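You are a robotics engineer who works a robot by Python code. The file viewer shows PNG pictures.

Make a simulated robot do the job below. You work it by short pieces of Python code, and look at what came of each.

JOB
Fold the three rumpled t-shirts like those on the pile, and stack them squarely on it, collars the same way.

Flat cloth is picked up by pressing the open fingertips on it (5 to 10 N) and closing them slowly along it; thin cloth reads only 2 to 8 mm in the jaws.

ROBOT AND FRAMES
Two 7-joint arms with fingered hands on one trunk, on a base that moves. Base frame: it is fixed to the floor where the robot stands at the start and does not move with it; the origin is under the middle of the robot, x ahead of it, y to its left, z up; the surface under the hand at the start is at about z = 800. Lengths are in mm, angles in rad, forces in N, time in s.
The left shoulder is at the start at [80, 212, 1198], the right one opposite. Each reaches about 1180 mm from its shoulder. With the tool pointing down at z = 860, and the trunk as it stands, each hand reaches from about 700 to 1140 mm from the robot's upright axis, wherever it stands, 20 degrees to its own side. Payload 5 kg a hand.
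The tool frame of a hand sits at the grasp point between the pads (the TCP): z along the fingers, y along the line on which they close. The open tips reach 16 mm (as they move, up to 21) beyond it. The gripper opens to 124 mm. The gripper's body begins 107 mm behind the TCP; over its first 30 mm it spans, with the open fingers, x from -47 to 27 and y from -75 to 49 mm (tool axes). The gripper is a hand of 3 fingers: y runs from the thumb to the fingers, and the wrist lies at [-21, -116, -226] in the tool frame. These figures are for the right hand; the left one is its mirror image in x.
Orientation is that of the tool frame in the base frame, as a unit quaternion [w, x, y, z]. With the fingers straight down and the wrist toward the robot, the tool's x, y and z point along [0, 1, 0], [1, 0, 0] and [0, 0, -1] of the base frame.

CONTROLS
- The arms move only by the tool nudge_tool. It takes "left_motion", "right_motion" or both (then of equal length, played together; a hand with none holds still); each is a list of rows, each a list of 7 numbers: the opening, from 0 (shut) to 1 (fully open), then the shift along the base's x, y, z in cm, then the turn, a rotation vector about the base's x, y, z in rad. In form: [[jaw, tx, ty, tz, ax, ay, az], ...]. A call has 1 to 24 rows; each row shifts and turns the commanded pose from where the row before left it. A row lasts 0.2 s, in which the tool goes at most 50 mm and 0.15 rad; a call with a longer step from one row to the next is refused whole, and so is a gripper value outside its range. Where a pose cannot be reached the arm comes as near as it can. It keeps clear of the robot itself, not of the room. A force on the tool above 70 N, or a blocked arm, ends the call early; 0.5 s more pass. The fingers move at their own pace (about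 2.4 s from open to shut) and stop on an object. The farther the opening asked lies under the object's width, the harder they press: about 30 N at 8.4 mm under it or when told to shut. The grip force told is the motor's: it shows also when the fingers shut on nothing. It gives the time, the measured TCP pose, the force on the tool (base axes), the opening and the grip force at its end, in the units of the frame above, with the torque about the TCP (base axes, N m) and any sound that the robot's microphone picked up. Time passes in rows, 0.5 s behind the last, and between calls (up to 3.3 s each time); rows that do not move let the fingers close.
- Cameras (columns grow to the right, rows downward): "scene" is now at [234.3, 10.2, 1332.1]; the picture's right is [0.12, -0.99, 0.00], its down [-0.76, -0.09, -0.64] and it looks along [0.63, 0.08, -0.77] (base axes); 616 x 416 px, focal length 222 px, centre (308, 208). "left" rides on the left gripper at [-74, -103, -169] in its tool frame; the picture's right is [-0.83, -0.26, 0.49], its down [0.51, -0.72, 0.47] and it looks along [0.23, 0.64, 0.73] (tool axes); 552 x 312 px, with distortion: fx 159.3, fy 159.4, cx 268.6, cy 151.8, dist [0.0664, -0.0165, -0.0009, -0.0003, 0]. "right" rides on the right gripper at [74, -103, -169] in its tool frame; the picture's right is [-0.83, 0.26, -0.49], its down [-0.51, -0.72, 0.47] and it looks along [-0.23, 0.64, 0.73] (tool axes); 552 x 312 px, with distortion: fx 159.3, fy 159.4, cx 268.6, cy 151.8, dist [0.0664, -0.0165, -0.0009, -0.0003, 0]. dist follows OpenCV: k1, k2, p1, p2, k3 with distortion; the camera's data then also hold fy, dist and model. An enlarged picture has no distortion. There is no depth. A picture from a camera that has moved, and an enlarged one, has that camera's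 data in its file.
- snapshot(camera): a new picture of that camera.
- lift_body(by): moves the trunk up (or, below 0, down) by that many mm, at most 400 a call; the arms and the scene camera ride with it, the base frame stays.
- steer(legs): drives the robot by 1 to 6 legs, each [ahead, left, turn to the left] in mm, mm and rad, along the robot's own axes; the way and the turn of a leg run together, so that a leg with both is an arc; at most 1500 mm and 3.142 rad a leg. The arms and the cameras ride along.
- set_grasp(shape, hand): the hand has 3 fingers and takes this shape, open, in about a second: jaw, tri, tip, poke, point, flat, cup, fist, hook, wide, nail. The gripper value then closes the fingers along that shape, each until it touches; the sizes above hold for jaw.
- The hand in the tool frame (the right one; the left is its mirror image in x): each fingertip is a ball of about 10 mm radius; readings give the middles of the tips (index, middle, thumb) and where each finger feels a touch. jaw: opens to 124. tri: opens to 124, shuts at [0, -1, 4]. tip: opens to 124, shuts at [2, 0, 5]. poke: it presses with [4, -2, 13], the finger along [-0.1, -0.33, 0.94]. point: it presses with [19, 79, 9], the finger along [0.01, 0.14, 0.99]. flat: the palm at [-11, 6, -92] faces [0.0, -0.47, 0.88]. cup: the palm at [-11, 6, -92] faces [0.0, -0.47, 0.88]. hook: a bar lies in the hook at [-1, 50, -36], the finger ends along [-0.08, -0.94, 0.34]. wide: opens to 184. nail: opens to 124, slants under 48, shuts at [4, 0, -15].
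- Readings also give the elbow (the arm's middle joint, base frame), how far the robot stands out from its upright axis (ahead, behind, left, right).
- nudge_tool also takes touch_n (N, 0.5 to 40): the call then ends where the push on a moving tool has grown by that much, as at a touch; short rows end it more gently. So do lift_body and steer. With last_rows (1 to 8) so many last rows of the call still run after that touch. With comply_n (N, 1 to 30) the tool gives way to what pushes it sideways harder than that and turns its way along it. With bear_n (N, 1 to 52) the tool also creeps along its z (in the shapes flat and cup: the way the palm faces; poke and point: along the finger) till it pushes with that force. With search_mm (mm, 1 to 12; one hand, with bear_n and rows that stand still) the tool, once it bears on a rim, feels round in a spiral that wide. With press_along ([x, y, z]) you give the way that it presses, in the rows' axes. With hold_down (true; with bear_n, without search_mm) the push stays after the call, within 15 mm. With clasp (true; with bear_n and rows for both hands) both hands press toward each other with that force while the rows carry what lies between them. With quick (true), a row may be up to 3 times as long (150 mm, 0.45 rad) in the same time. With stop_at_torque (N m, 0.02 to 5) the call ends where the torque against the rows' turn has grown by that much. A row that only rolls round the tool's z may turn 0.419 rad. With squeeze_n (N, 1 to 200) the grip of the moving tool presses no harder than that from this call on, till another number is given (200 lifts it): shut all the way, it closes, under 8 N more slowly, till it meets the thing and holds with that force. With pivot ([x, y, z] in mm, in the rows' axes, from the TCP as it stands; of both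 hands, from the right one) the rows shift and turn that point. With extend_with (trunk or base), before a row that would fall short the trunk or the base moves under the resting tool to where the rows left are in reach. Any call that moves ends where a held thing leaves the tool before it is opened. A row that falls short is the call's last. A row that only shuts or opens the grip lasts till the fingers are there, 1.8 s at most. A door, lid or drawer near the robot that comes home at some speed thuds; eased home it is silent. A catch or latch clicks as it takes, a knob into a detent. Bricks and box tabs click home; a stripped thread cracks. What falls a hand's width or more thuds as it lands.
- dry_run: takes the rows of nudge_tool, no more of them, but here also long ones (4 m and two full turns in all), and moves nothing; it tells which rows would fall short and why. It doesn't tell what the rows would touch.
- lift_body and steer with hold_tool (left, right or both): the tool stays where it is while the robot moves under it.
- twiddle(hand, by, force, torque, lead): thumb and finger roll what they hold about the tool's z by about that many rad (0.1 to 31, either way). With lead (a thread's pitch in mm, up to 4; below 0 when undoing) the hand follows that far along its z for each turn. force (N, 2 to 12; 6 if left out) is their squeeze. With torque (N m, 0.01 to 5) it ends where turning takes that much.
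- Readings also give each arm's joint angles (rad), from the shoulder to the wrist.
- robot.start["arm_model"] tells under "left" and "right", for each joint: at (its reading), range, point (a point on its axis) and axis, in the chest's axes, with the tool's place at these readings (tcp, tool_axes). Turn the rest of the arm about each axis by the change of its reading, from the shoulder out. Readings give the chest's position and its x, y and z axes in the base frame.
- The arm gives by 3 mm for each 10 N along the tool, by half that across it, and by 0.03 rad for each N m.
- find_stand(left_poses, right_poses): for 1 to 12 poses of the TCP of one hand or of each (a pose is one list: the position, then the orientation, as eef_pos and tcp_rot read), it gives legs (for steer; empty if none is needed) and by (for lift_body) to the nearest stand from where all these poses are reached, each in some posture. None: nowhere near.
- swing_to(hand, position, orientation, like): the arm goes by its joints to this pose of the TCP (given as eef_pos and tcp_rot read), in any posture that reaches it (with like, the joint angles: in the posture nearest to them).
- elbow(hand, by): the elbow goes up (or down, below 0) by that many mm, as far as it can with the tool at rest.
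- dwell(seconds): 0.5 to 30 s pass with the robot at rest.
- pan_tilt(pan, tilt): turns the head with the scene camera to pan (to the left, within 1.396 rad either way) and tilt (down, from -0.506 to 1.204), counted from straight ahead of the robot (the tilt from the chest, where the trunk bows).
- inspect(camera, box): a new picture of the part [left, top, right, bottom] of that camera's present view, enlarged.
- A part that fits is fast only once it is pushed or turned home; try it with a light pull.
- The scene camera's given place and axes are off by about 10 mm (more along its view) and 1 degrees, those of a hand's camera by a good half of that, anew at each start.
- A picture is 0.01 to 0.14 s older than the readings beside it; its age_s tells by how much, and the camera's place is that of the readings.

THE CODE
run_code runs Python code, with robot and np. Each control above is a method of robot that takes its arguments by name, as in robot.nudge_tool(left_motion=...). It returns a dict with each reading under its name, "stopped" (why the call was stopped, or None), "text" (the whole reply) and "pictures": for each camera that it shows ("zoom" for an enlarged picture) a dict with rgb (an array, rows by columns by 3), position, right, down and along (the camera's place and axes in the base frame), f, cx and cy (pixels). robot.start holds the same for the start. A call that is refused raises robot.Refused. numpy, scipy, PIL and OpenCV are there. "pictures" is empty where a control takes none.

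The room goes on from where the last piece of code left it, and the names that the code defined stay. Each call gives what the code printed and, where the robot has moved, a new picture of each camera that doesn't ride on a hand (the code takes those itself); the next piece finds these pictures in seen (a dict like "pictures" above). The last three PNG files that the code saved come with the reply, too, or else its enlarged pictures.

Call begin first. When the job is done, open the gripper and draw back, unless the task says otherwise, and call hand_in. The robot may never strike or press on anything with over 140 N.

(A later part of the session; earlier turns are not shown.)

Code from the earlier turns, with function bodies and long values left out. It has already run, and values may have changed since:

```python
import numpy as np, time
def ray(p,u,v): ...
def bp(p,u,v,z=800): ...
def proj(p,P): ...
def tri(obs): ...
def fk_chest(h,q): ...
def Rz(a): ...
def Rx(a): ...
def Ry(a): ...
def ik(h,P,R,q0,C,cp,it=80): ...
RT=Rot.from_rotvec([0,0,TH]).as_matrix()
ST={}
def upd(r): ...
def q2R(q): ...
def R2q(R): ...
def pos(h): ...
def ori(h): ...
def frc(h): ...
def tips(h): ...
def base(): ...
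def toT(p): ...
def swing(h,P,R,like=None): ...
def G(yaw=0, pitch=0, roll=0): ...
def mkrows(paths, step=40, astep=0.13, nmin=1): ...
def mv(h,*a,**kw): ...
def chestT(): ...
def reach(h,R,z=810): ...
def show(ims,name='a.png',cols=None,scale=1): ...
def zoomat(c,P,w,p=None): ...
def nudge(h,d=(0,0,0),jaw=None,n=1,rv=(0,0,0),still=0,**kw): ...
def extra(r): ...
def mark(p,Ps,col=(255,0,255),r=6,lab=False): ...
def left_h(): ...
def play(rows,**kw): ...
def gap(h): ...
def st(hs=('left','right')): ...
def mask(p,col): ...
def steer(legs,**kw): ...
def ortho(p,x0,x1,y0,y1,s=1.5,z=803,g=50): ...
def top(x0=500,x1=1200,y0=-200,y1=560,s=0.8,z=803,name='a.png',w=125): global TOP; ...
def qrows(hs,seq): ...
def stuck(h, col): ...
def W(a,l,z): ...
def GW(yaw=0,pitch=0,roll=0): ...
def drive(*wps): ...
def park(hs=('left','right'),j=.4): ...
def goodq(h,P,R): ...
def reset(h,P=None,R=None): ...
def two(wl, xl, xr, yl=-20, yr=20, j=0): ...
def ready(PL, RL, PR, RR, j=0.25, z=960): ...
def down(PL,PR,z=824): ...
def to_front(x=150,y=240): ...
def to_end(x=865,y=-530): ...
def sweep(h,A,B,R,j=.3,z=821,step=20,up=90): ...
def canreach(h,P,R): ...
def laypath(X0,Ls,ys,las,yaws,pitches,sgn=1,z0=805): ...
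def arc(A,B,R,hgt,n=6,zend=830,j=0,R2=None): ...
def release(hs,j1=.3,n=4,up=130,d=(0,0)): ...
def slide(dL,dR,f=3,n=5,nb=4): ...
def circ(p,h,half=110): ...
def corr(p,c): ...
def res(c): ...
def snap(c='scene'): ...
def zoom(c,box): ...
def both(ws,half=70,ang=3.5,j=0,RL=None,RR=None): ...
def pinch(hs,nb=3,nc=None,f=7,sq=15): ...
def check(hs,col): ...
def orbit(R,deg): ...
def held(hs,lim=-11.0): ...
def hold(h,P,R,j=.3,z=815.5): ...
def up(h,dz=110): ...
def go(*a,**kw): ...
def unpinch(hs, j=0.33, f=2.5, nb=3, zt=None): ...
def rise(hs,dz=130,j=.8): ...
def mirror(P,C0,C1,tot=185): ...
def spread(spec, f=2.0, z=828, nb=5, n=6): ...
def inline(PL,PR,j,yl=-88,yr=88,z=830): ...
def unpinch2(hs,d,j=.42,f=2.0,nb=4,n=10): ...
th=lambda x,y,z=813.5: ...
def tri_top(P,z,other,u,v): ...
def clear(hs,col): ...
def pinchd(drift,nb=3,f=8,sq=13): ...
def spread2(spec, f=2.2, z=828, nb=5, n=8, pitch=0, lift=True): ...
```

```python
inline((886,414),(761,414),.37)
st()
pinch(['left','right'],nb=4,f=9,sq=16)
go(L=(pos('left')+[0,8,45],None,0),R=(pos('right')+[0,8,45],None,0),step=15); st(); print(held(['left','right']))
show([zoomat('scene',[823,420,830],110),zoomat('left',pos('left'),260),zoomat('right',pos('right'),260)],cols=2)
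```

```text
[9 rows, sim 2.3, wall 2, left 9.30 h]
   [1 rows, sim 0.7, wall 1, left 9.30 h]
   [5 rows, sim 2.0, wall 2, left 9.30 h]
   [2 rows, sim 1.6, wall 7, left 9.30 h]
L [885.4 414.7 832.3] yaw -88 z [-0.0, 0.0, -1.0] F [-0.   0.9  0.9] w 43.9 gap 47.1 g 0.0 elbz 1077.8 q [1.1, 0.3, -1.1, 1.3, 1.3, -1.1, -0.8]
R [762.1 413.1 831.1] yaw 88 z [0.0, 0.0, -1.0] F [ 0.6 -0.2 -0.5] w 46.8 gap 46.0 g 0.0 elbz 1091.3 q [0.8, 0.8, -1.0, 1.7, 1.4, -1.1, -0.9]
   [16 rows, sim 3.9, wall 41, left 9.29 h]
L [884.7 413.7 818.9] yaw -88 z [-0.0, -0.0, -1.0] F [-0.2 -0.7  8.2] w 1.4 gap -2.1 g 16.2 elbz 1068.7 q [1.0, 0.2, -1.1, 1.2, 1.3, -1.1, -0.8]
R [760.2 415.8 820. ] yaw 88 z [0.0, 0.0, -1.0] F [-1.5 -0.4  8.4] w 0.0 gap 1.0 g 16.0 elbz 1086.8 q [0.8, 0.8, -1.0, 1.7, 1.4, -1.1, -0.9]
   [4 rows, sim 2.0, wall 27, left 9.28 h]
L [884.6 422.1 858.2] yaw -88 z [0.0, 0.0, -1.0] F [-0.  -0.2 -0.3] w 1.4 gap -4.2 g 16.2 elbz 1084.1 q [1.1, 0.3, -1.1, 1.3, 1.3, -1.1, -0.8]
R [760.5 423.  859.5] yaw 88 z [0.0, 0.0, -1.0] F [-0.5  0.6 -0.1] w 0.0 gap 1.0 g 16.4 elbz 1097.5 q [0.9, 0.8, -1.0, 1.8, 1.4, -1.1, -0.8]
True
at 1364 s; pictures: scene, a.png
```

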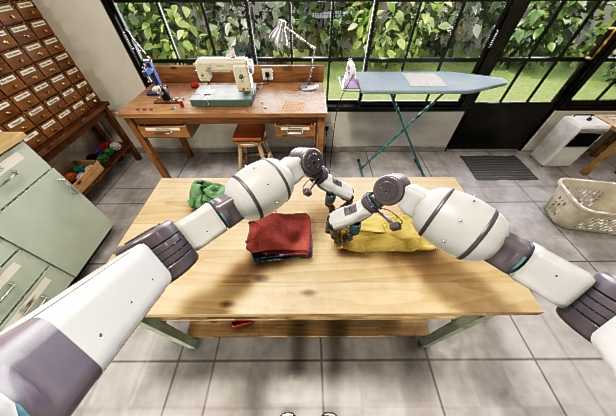

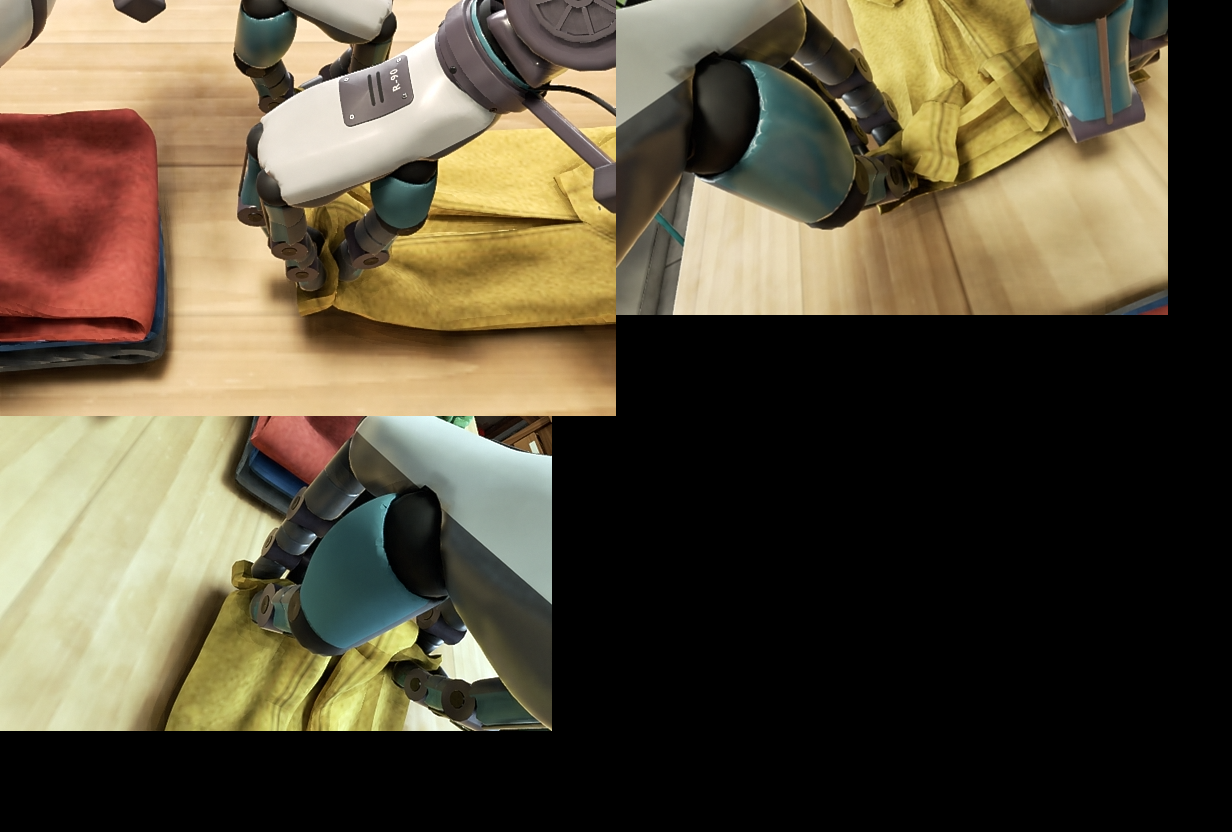

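```python
go(step=30,**both([(823,450,915),(818,505,985),(808,565,1012)],half=62,ang=2))
st(); print(held(['left','right']))
p1=zoomat('scene',[810,480,860],200)
go(step=22,**both([(800,612,975),(798,645,928),(797,660,897)],half=62,ang=3))
st(); print(held(['left','right']))
show([p1,zoomat('scene',[810,560,860],170),zoomat('left',pos('left'),300),zoomat('right',pos('right'),300)],cols=2)
```

```text
[9 rows, sim 3.0, wall 52, left 9.25 h]
L [ 870.   569.2 1011.9] yaw -88 z [-0.0, -0.0, -1.0] F [-0.8 -0.4  0.6] w 1.4 gap -4.2 g 16.4 elbz 1140.5 q [1.1, 0.6, -0.9, 1.6, 1.5, -1.3, -0.7]
R [ 745.6  561.5 1011.4] yaw 88 z [0.0, 0.0, -1.0] F [ 0.  -0.5 -0.5] w 0.0 gap 1.0 g 16.5 elbz 1120.3 q [1.1, 0.6, -1.0, 1.9, 1.3, -1.3, -0.4]
True
   [8 rows, sim 2.7, wall 80, left 9.23 h]
L [859.1 662.6 896.3] yaw -88 z [-0.0, -0.0, -1.0] F [ 0.2 -0.  -0.3] w 1.4 gap -4.2 g 16.0 elbz 1104.2 q [1.0, 0.7, -0.9, 1.5, 1.5, -1.2, -1.0]
R [736.3 657.  896.4] yaw 88 z [0.0, 0.0, -1.0] F [-0.6  0.6  0.4] w 0.0 gap 1.0 g 16.2 elbz 1059.8 q [1.0, 0.4, -1.1, 1.8, 1.2, -1.2, -0.4]
True
at 1369 s; pictures: scene, a.png
```

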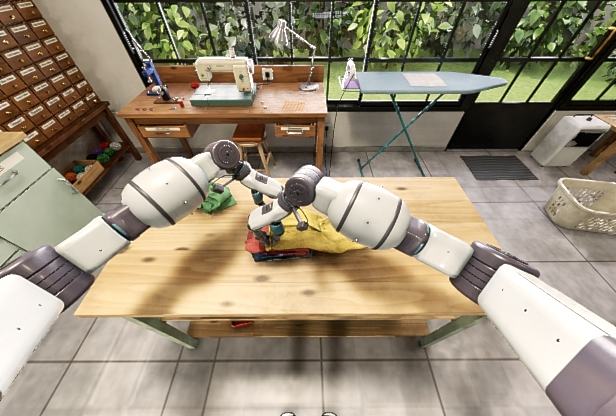

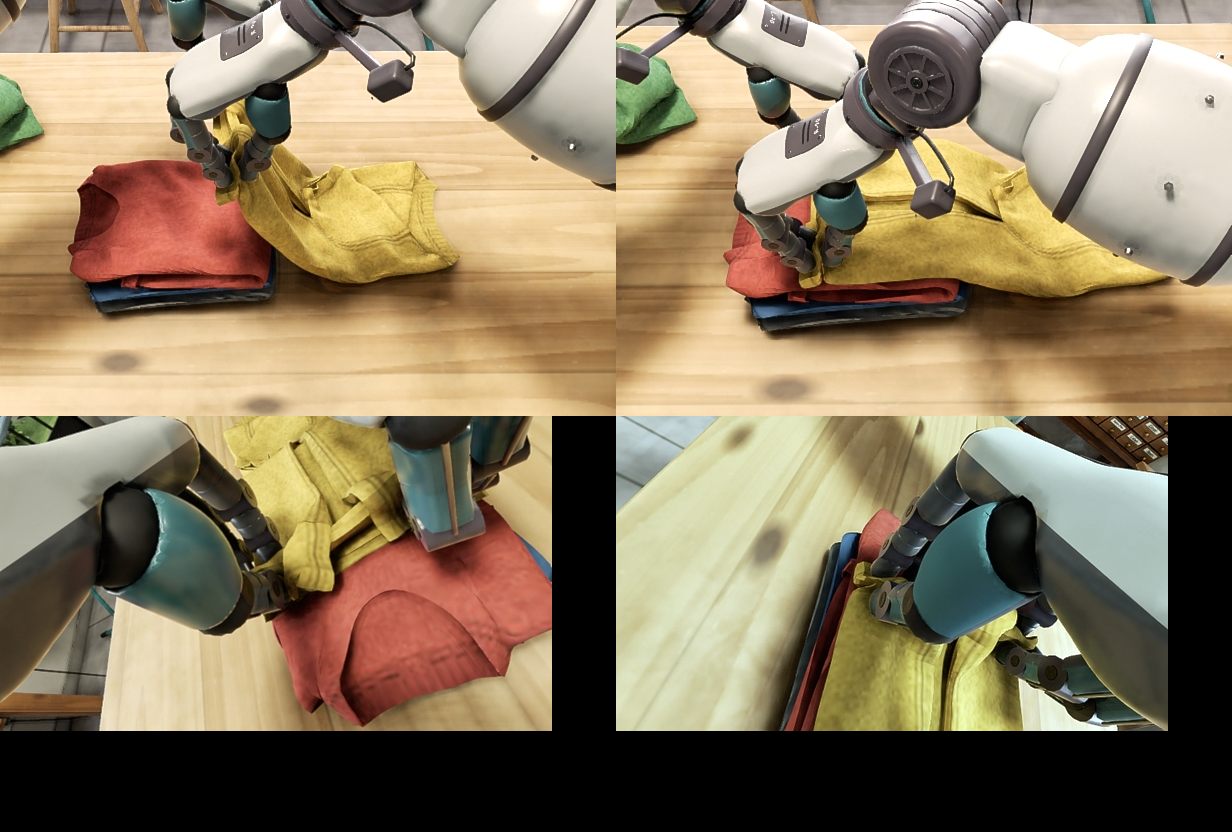

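```python
go(L=(pos('left')+[0,0,-4],G(-88,-3),0),R=(pos('right')+[0,0,-4],G(88,3),0),step=10); st()
unpinch2(['left','right'],(-1,22),j=.37,f=1.5,nb=4,n=8)
go(step=20,L=[(pos('left')+[0,0,40],None,None)],R=[(pos('right')+[0,0,40],None,None)])
show([zoomat('scene',[810,600,860],150),zoomat('left',pos('left'),300),zoomat('right',pos('right'),300)],cols=2)
```

```text
[1 rows, sim 1.4, wall 36, left 9.21 h]
L [858.6 661.  891.4] yaw -88 z [-0.0, 0.05, -1.0] F [ 0.7 -0.7  0.9] w 1.4 gap -4.2 g 16.1 elbz 1107.6 q [1.0, 0.7, -0.9, 1.6, 1.5, -1.3, -0.9]
R [735.3 657.2 892.2] yaw 88 z [0.0, 0.06, -1.0] F [0.7 0.3 0.6] w 0.0 gap 1.0 g 15.9 elbz 1058.9 q [1.0, 0.4, -1.1, 1.8, 1.2, -1.1, -0.5]
   [13 rows, sim 3.1, wall 84, left 9.19 h]
L [859.2 683.7 893.8] yaw -88 z [-0.0, 0.05, -1.0] F [ 0.3  0.8 -0.1] w 44.3 gap 44.5 g 0.0 elbz 1111.3 q [1.0, 0.7, -0.9, 1.6, 1.5, -1.3, -0.9]
R [735.3 678.5 892.7] yaw 88 z [0.0, 0.06, -1.0] F [-0.   0.1  0.4] w 45.8 gap 49.5 g 0.1 elbz 1051.2 q [1.0, 0.4, -1.1, 1.8, 1.2, -1.1, -0.5]
   [2 rows, sim 1.5, wall 29, left 9.18 h]
at 1375 s; pictures: scene, a.png
```

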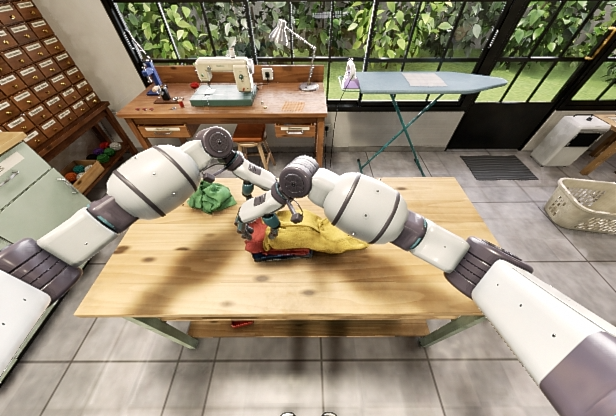

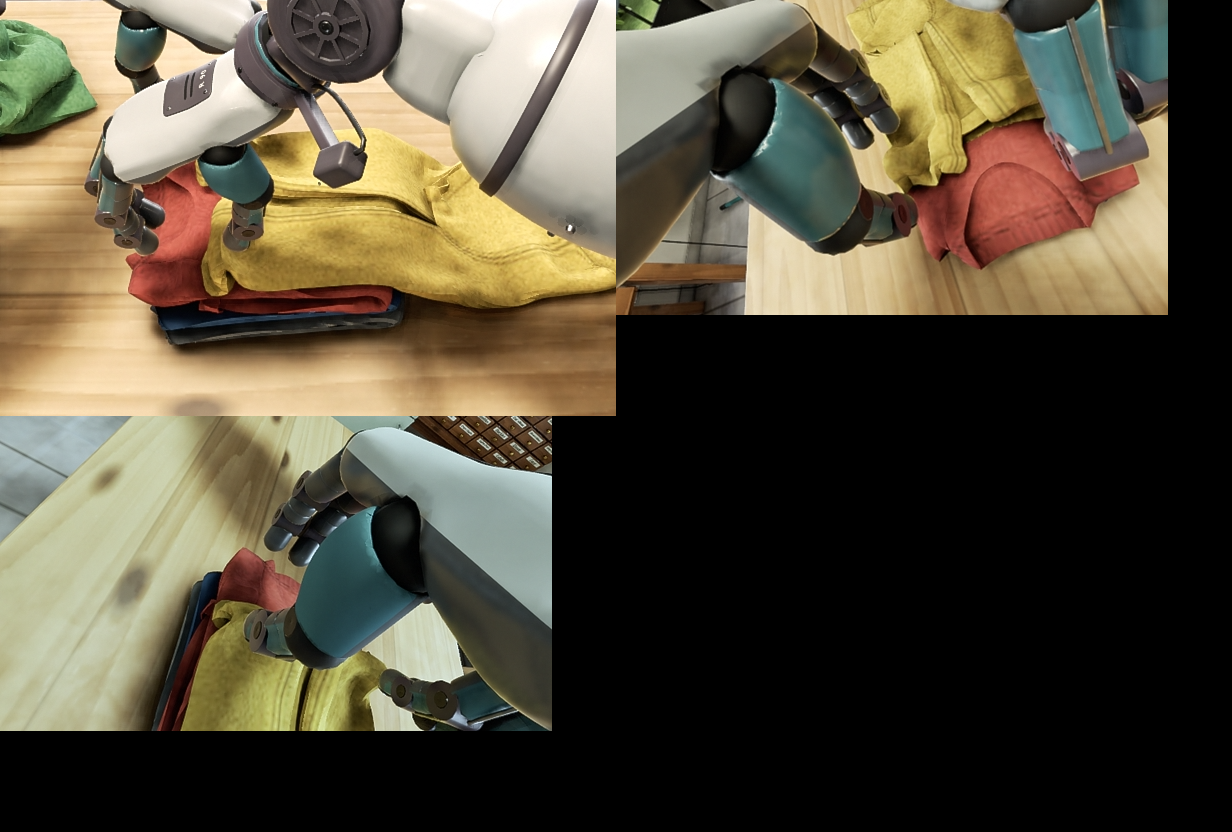

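```python
go(step=48,L=[(pos('left')+[0,20,90],None,.6),([800,900,1080],G(-40),.8)],R=[(pos('right')+[0,-10,90],None,.6),([720,400,1080],G(50),.8),([720,150,1080],G(25),.8)])
top(660,960,380,800,0.4,875,name='b.png')
top(690,950,250,560,0.4,810)
```

```text
[9 rows, sim 2.6, wall 3, left 9.17 h]
!! off right [  0.  249.8   2.1]
top: X=960-0.40*row, Y=800-0.40*col
top: X=950-0.40*row, Y=560-0.40*col
at 1378 s; pictures: scene, b.png, a.png
```

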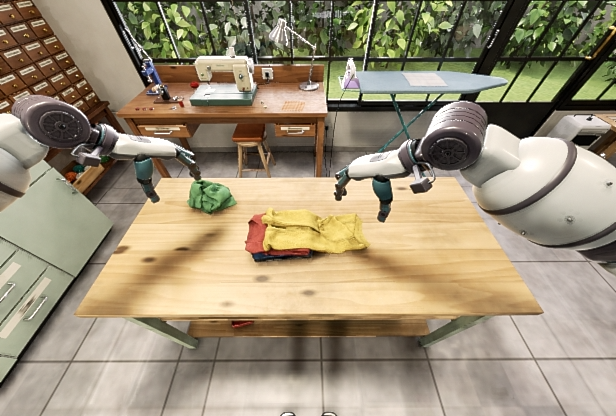

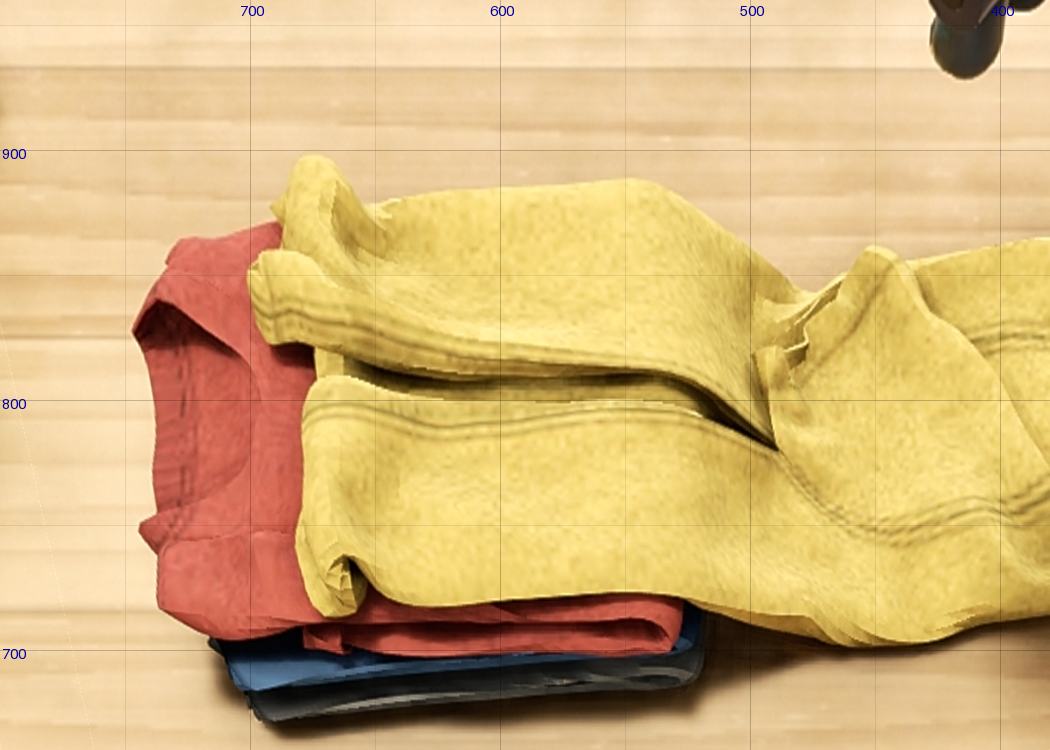

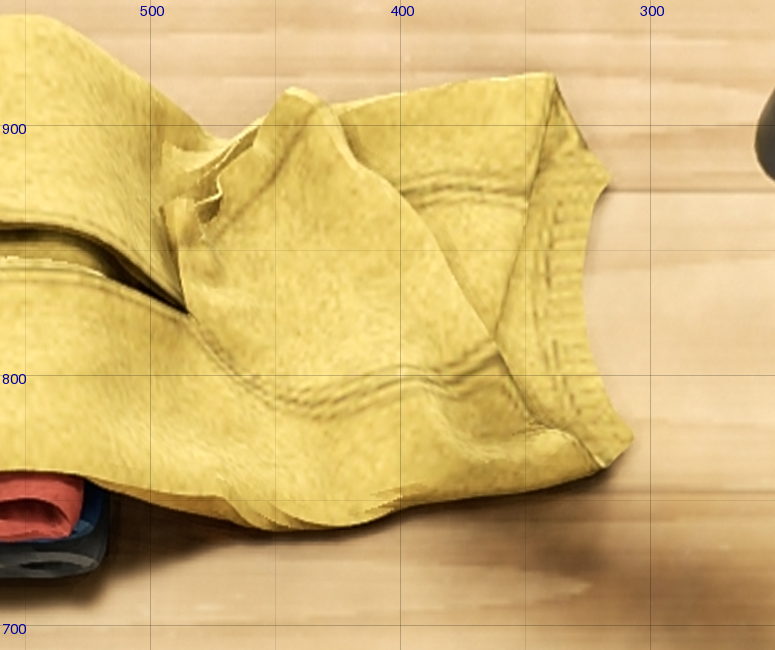

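```python
drive((190,570,0))
mv('right',([740,560,1050],G(88),.1),step=48)
q,e,el=goodq('right',pos('right'),ori('right')); print(q,e,ST['right_joint angles'])
if e<5e-3 and np.abs(q-np.array(ST['right_joint angles'])).max()>0.45: reset('right')
spread2({'right':((738,610),(738,609),(738,642),(735,718))},f=2.8,z=890,pitch=3,nb=7,n=9)
mv('right',([720,300,1080],G(40),.8),step=48)
top(660,960,480,800,0.4,875)
```

```text
[steer sim 1.8 wall 3] [187.9 569.5  -0.6]
   [6 rows, sim 1.7, wall 2, left 9.16 h]
[ 1.1  0.6 -0.9  2.   1.4 -1.4 -0.5] 3.14274436570303e-05 [1.084, 0.635, -0.929, 1.969, 1.419, -1.356, -0.45]
   [4 rows, sim 1.4, wall 2, left 9.16 h]
   [2 rows, sim 1.5, wall 22, left 9.16 h]
   [17 rows, sim 3.9, wall 130, left 9.12 h]
R [738.5 664.  877.5] yaw 91 z [0.0, 0.05, -1.0] F [-0.5  0.5  0.3] w 91.3 gap 96.1 g 0.1 elbz 1050.0 q [0.9, 0.5, -1.1, 1.8, 1.2, -1.1, -0.6]
   [3 rows, sim 1.1, wall 20, left 9.12 h]
   [8 rows, sim 2.8, wall 3, left 9.11 h]
top: X=960-0.40*row, Y=800-0.40*col
at 1392 s; pictures: scene, a.png
```

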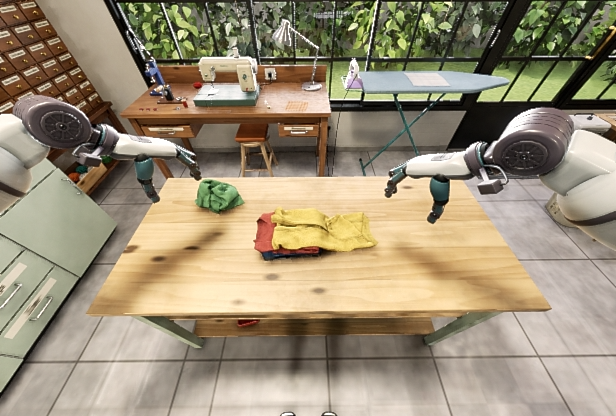

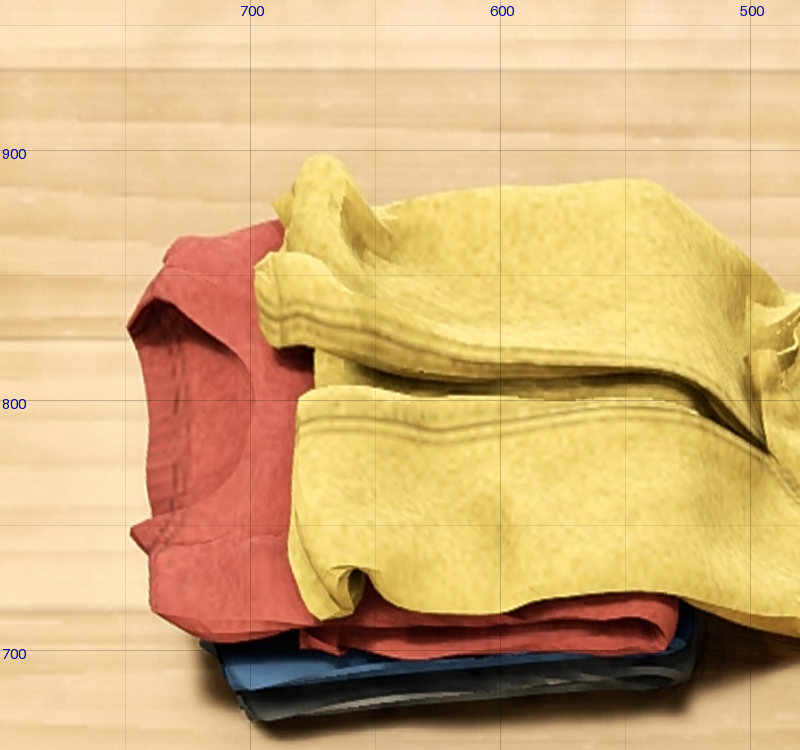

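```python
ps=zoomat('scene',[790,670,880],60)
mv('left',([790,800,960],G(-88,10),.8),step=48)
pl=zoomat('left',[790,670,880],170)
show([ps,pl],cols=1,scale=1.5)
```

```text
[7 rows, sim 1.9, wall 2, left 9.11 h]
at 1394 s; pictures: scene, a.png
```

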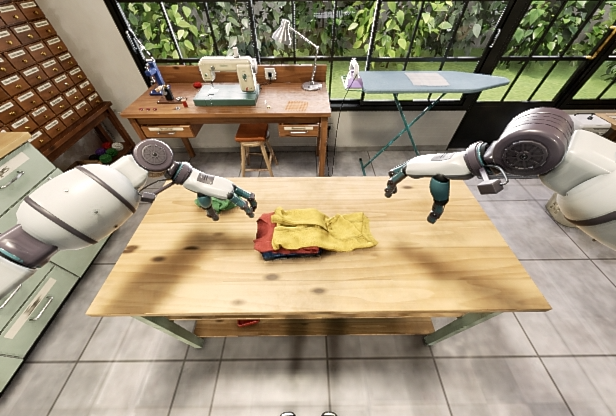

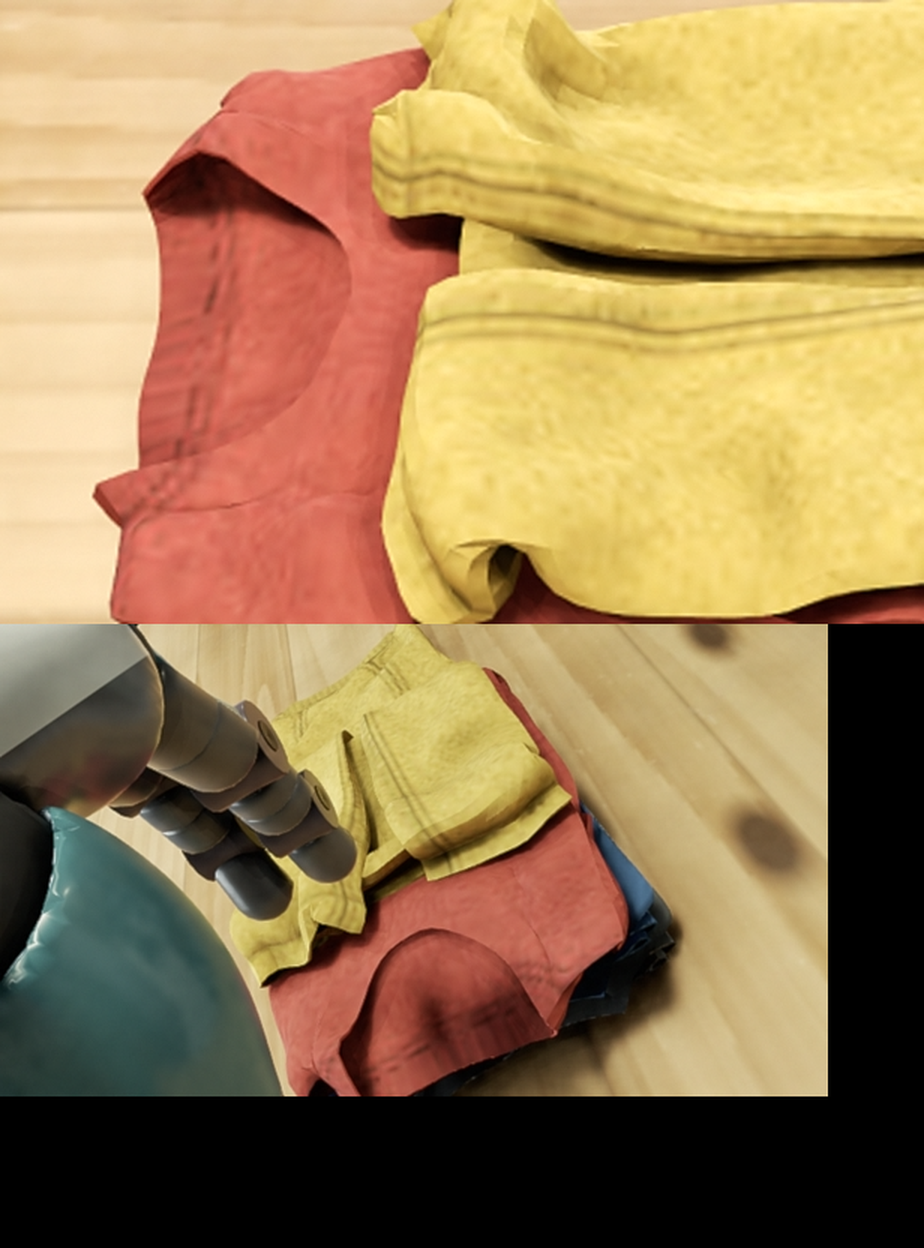

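```python
mv('left',([800,900,1080],G(-40),.8),step=48)
mv('right',([745,600,1050],G(88),.35),step=48)
spread2({'right':((745,622),(745,621),(745,686),(743,718))},f=4,z=886,pitch=0,nb=7,n=10,lift=False)
show([zoomat('scene',[760,670,880],80),zoomat('right',pos('right'),200)],'b.png')
mv('right',(pos('right')+[0,0,90],None,None),step=30)
mv('right',([720,300,1080],G(40),.8),step=48)
top(660,960,480,800,0.4,875)
```

```text
[7 rows, sim 2.5, wall 3, left 9.10 h]
   [7 rows, sim 2.4, wall 3, left 9.10 h]
   [4 rows, sim 1.4, wall 2, left 9.10 h]
   [2 rows, sim 0.9, wall 11, left 9.09 h]
   [18 rows, sim 4.1, wall 96, left 9.07 h]
R [745.3 669.8 870.1] yaw 91 z [0.01, -0.0, -1.0] F [-0.1  0.5  2.2] w 76.4 gap 79.2 g 0.0 elbz 1046.1 q [0.9, 0.4, -1.1, 1.7, 1.2, -1.2, -0.6]
   [3 rows, sim 1.1, wall 20, left 9.06 h]
   [9 rows, sim 2.8, wall 3, left 9.06 h]
top: X=960-0.40*row, Y=800-0.40*col
at 1409 s; pictures: scene, b.png, a.png
```

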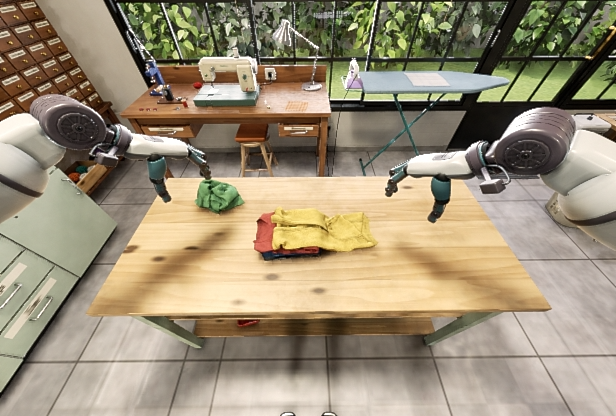

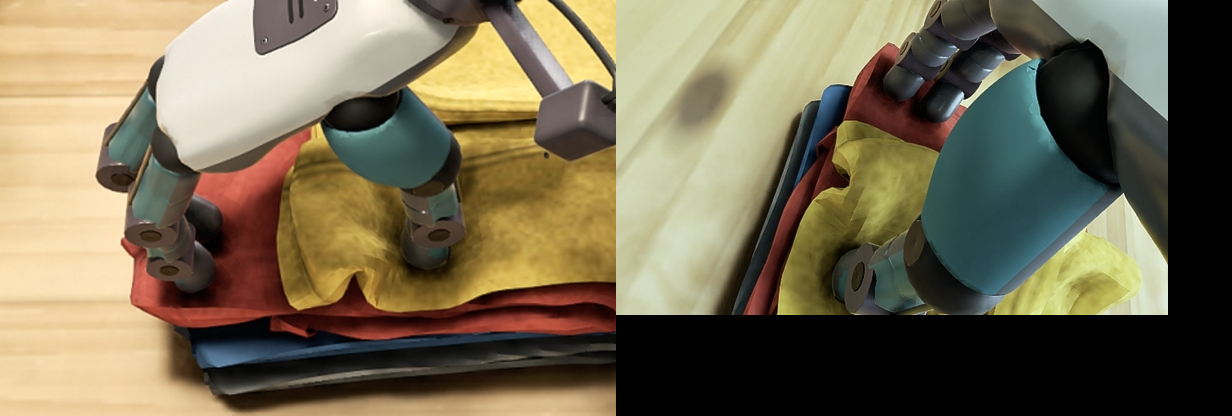

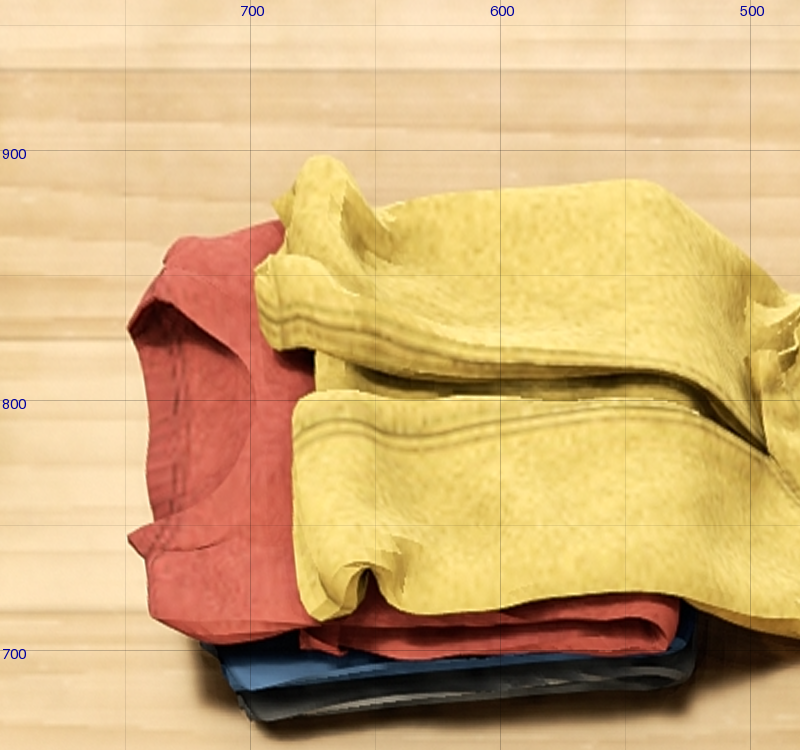

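```python
mv('left',([858,700,1050],G(-88),.12),step=48)
q,e,el=goodq('left',pos('left'),ori('left')); print(q,e,ST['left_joint angles'])
if e<5e-3 and np.abs(q-np.array(ST['left_joint angles'])).max()>0.45: reset('left')
spread2({'left':((856,650),(853,712),(856,615),(856,614))},f=4,z=886,pitch=-2,nb=7,n=14,lift=False)
show([zoomat('scene',[830,670,880],80),zoomat('left',pos('left'),200)],'b.png')
mv('left',(pos('left')+[0,0,90],None,None),step=30)
mv('left',([800,900,1080],G(-40),.8),step=48)
top(660,960,480,800,0.4,875)
```

```text
[7 rows, sim 2.6, wall 4, left 9.05 h]
[ 1.1  0.7 -0.8  1.7  1.6 -1.4 -0.8] 0.00010858352651963219 [1.121, 0.709, -0.834, 1.653, 1.576, -1.415, -0.791]
   [4 rows, sim 1.9, wall 2, left 9.05 h]
   [2 rows, sim 1.4, wall 23, left 9.04 h]
   [22 rows, sim 4.9, wall 130, left 9.01 h]
L [855.5 663.7 872.1] yaw -89 z [0.0, 0.04, -1.0] F [-0.1 -1.5  2.9] w 61.7 gap 53.6 g 6.5 elbz 1093.1 q [1.0, 0.6, -0.9, 1.5, 1.4, -1.2, -0.9]
   [3 rows, sim 1.6, wall 36, left 9.00 h]
   [7 rows, sim 2.4, wall 6, left 9.00 h]
top: X=960-0.40*row, Y=800-0.40*col
at 1424 s; pictures: scene, b.png, a.png
```

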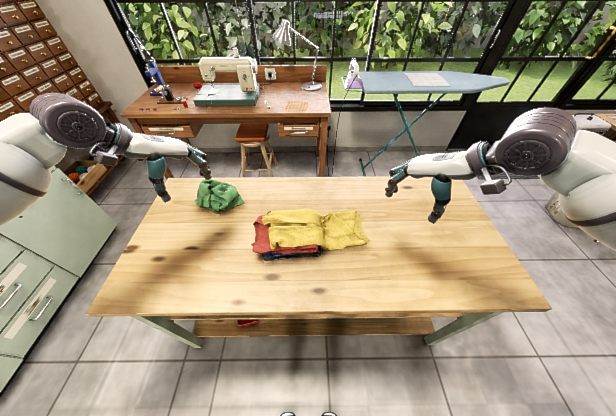

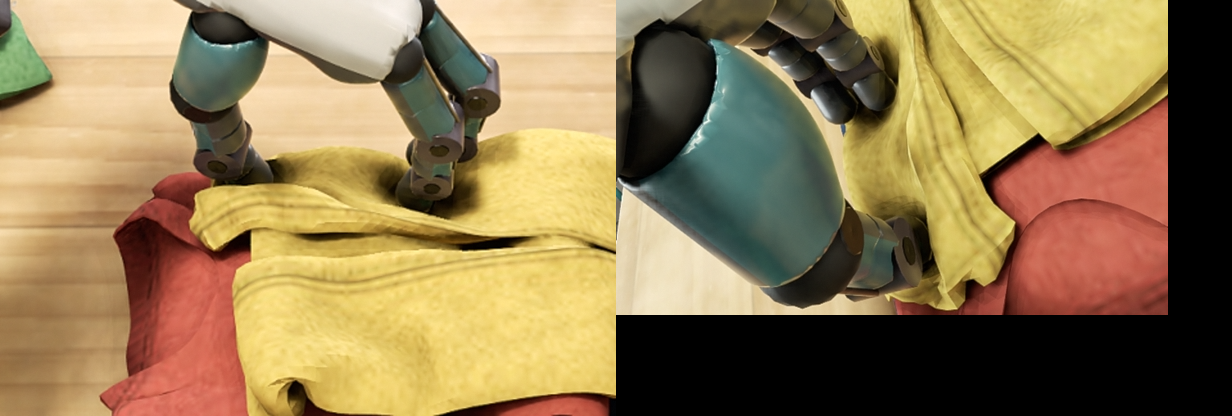

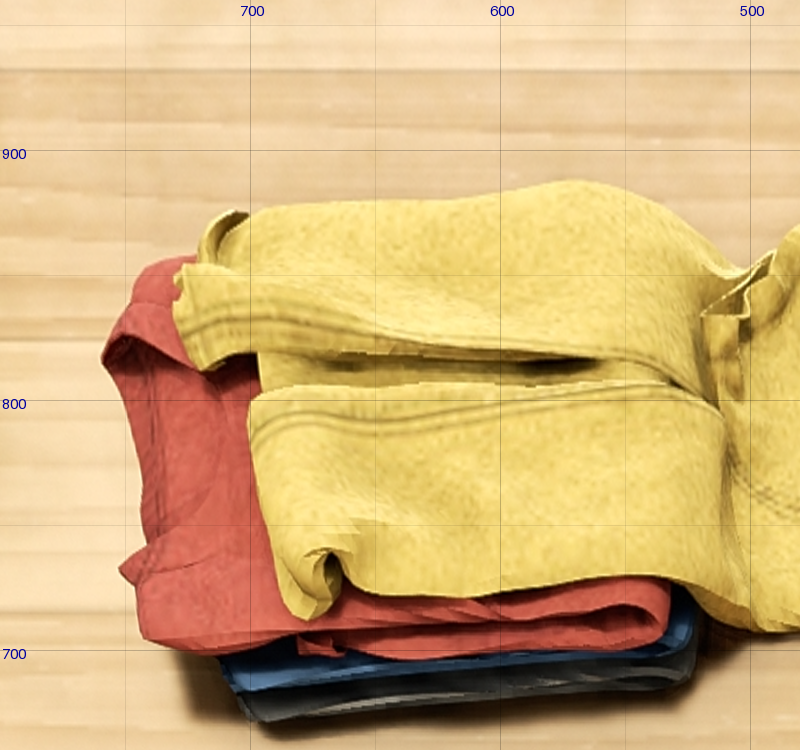

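```python
top(690,950,280,580,0.4,810)
ps=zoomat('scene',[810,520,850],130); show([ps],'b.png',scale=1.5)
```

```text
top: X=950-0.40*row, Y=580-0.40*col
at 1424 s; pictures: a.png, b.png
```

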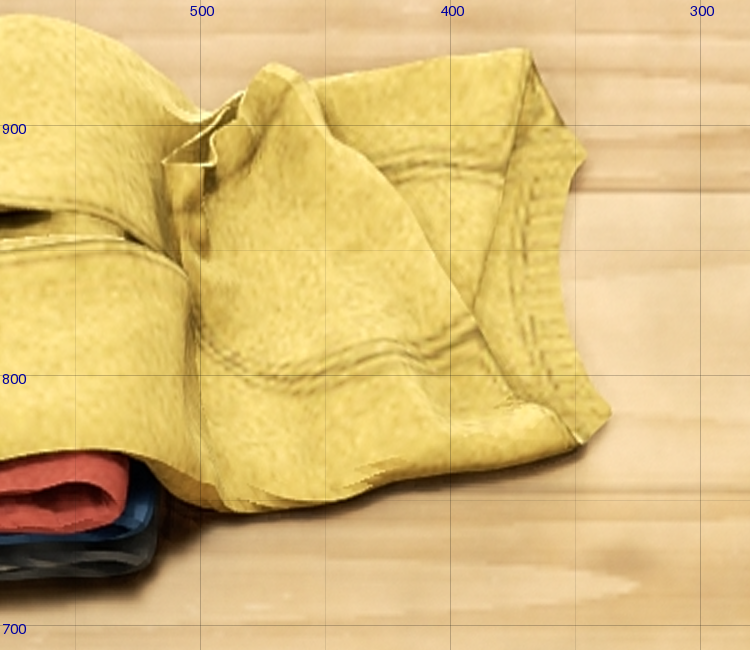

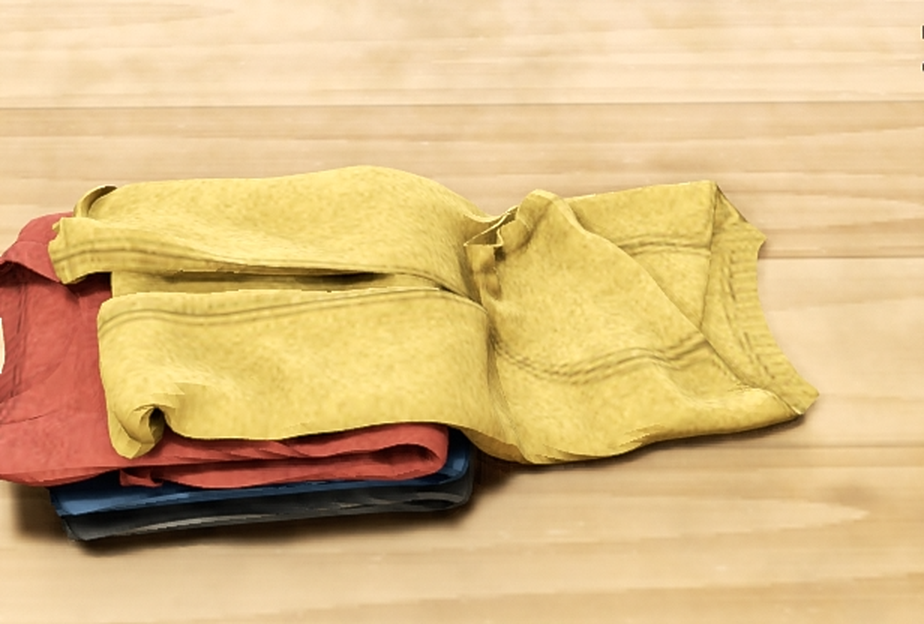

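```python
PL=(894,397); PR=(785,380); j=.33
RL=G(-84,-2); RR=G(93,4)
go(L=([PL[0],PL[1]+100,1050],G(-84),j),R=([PR[0],PR[1]-100,1050],G(88),j),step=48)
ready((PL[0],PL[1]+80),G(-84),(PR[0],PR[1]-80),G(88),j=j)
go(L=([PL[0],PL[1],960],RL,j),R=([PR[0],PR[1],960],RR,j),step=40); st()
go(L=([PL[0],PL[1],885],RL,j),R=([PR[0],PR[1],885],RR,j),step=40)
go(L=([PL[0],PL[1],832],None,j),R=([PR[0],PR[1],832],None,j),step=28); st()
show([zoomat('scene',[840,400,830],110),zoomat('left',pos('left'),260),zoomat('right',pos('right'),260)],cols=2)
```

```text
[9 rows, sim 3.0, wall 4, left 8.98 h]
   [1 rows, sim 1.2, wall 1, left 8.98 h]
   [4 rows, sim 1.4, wall 1, left 8.98 h]
L [893.2 397.8 959.4] yaw -84 z [-0.01, 0.03, -1.0] F [ 0.3  0.4 -0.4] w 39.6 gap 43.0 g 0.1 elbz 1125.7 q [1.2, 0.2, -1.1, 1.3, 1.2, -1.2, -0.6]
R [783.8 381.1 960.8] yaw 93 z [-0.01, 0.07, -1.0] F [-0.4  0.6 -0.5] w 41.6 gap 42.2 g 0.0 elbz 1118.7 q [0.9, 0.8, -0.7, 1.7, 1.6, -1.4, -1.0]
   [2 rows, sim 1.0, wall 1, left 8.98 h]
   [2 rows, sim 1.1, wall 8, left 8.98 h]
L [893.5 397.4 832.5] yaw -84 z [-0.0, 0.03, -1.0] F [-0.6 -0.5 -0.3] w 39.6 gap 43.0 g 0.0 elbz 1082.2 q [1.1, 0.2, -1.1, 1.2, 1.2, -1.1, -0.7]
R [786.2 378.3 831.2] yaw 93 z [-0.01, 0.07, -1.0] F [-0.1 -0.4  0.2] w 41.6 gap 42.2 g 0.1 elbz 1075.9 q [0.8, 0.8, -0.8, 1.6, 1.6, -1.2, -1.2]
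at 1432 s; pictures: scene, a.png
```

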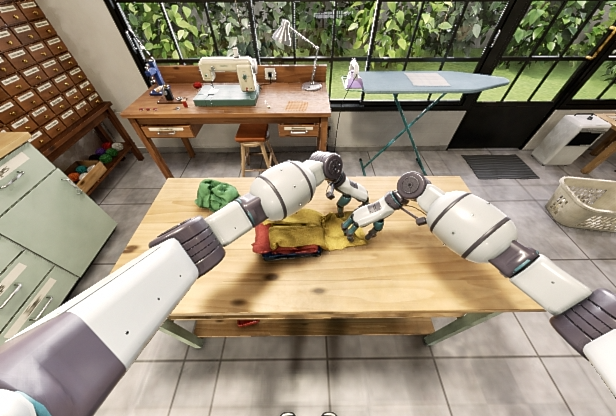

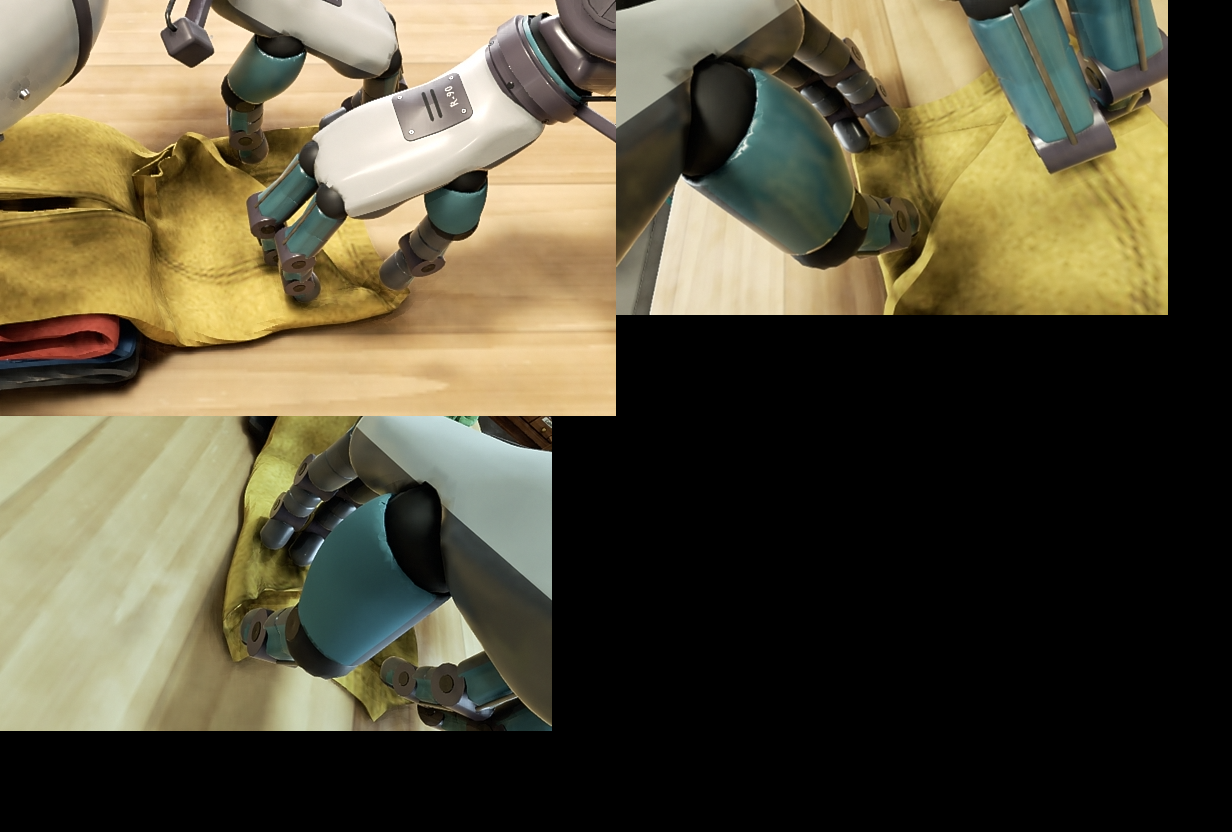

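```python
pinchd({'left':(-2,14),'right':(-1,14)},nb=5,f=9,sq=14)
go(L=(pos('left')+[0,2,45],None,0),R=(pos('right')+[0,2,45],None,0),step=15); st(); print(held(['left','right']))
show([zoomat('scene',[840,420,840],110),zoomat('left',pos('left'),260),zoomat('right',pos('right'),260)],cols=2)
```

```text
[16 rows, sim 3.7, wall 76, left 8.95 h]
L [890.7 411.6 818.4] yaw -84 z [0.0, 0.03, -1.0] F [-1.7 -1.2  9. ] w 0.0 gap 0.1 g 13.7 elbz 1076.5 q [1.1, 0.2, -1.1, 1.2, 1.2, -1.1, -0.7]
R [783.5 394.8 819.8] yaw 93 z [-0.0, 0.08, -1.0] F [1.9 1.7 7.5] w 0.2 gap -2.4 g 13.7 elbz 1066.5 q [0.8, 0.7, -0.8, 1.6, 1.6, -1.2, -1.2]
   [4 rows, sim 1.3, wall 25, left 8.94 h]
L [892.6 415.6 860.4] yaw -84 z [0.0, 0.03, -1.0] F [-0.4 -0.7 -0.3] w 0.0 gap -0.5 g 14.0 elbz 1086.0 q [1.1, 0.2, -1.1, 1.2, 1.2, -1.1, -0.7]
R [784.1 395.8 859.8] yaw 93 z [-0.01, 0.07, -1.0] F [ 0.2 -0.1  0. ] w 0.2 gap -2.4 g 14.1 elbz 1076.6 q [0.8, 0.8, -0.8, 1.6, 1.6, -1.3, -1.1]
True
at 1437 s; pictures: scene, a.png
```

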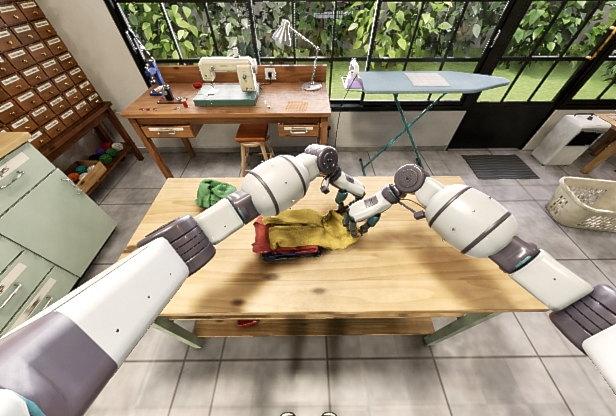

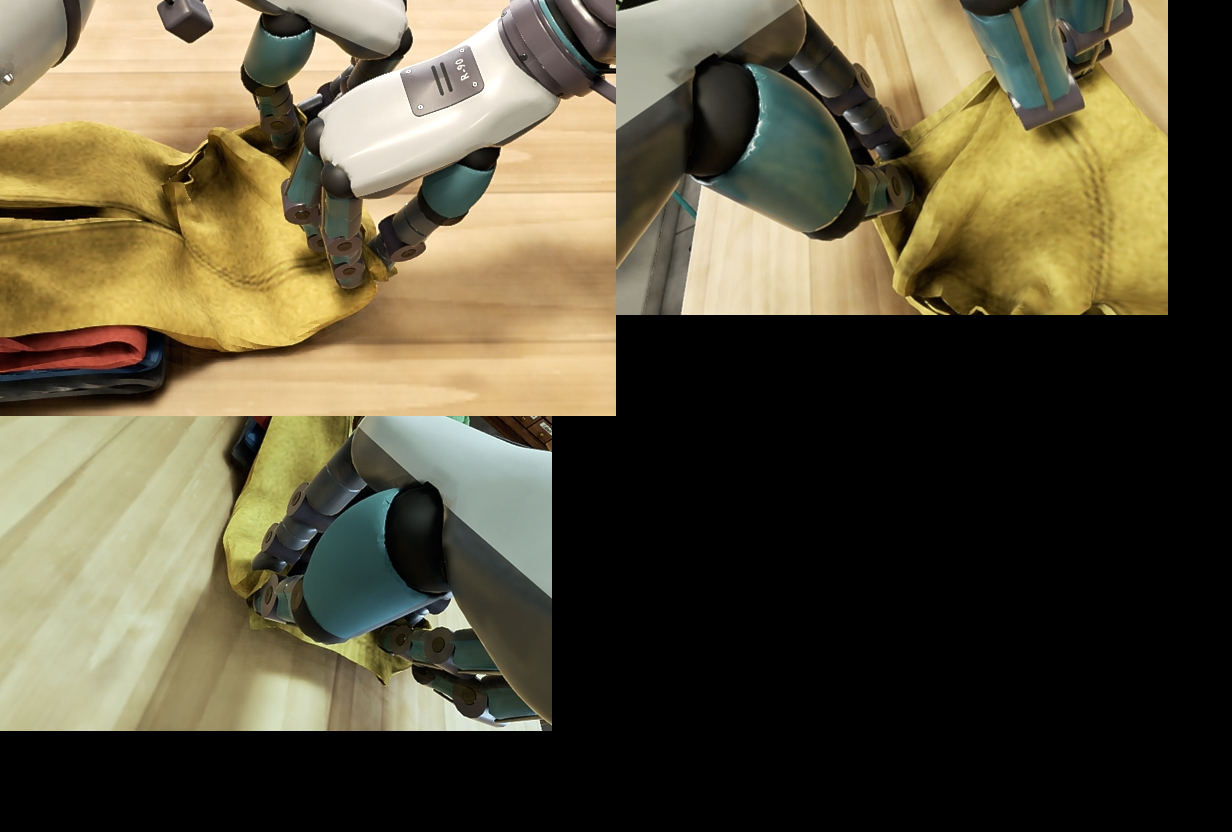

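```python
go(step=28,**both([(832,405,915),(822,435,980),(810,490,1022),(800,560,1028)],half=55,ang=5,RL=G(-87,-2),RR=G(90,4)))
st(); print(held(['left','right']))
p1=zoomat('scene',[800,570,920],170); p2=zoomat('right',[790,560,920],300)
go(step=20,**both([(793,625,997),(790,662,955)],half=55,ang=3.5,RL=G(-88,-2),RR=G(88,4)))
st(); print(held(['left','right']))
show([p1,p2,zoomat('scene',[800,610,900],150),zoomat('left',pos('left'),300),zoomat('right',pos('right'),300)],cols=2)
```

```text
[11 rows, sim 3.5, wall 68, left 8.92 h]
L [ 854.3  566.4 1027.4] yaw -87 z [-0.0, 0.03, -1.0] F [ 1.  -0.5 -0.5] w 0.0 gap -0.5 g 14.0 elbz 1142.7 q [1.2, 0.5, -0.9, 1.6, 1.4, -1.4, -0.6]
R [ 744.1  555.3 1028.1] yaw 90 z [0.0, 0.06, -1.0] F [ 0.3 -0.2  0.1] w 0.2 gap -2.4 g 14.4 elbz 1099.3 q [1.0, 0.6, -0.8, 1.9, 1.4, -1.3, -0.6]
True
   [7 rows, sim 2.3, wall 42, left 8.90 h]
L [844.8 665.3 955.6] yaw -88 z [-0.0, 0.04, -1.0] F [-0.4 -0.2  0.1] w 0.0 gap -0.5 g 13.8 elbz 1123.5 q [1.0, 0.7, -0.9, 1.6, 1.5, -1.3, -0.8]
R [736.9 659.  955.2] yaw 88 z [-0.0, 0.07, -1.0] F [-0.  -0.6  0.1] w 0.2 gap -2.4 g 13.7 elbz 1053.2 q [0.9, 0.5, -1.0, 1.9, 1.2, -1.3, -0.5]
True
at 1443 s; pictures: scene, a.png
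```

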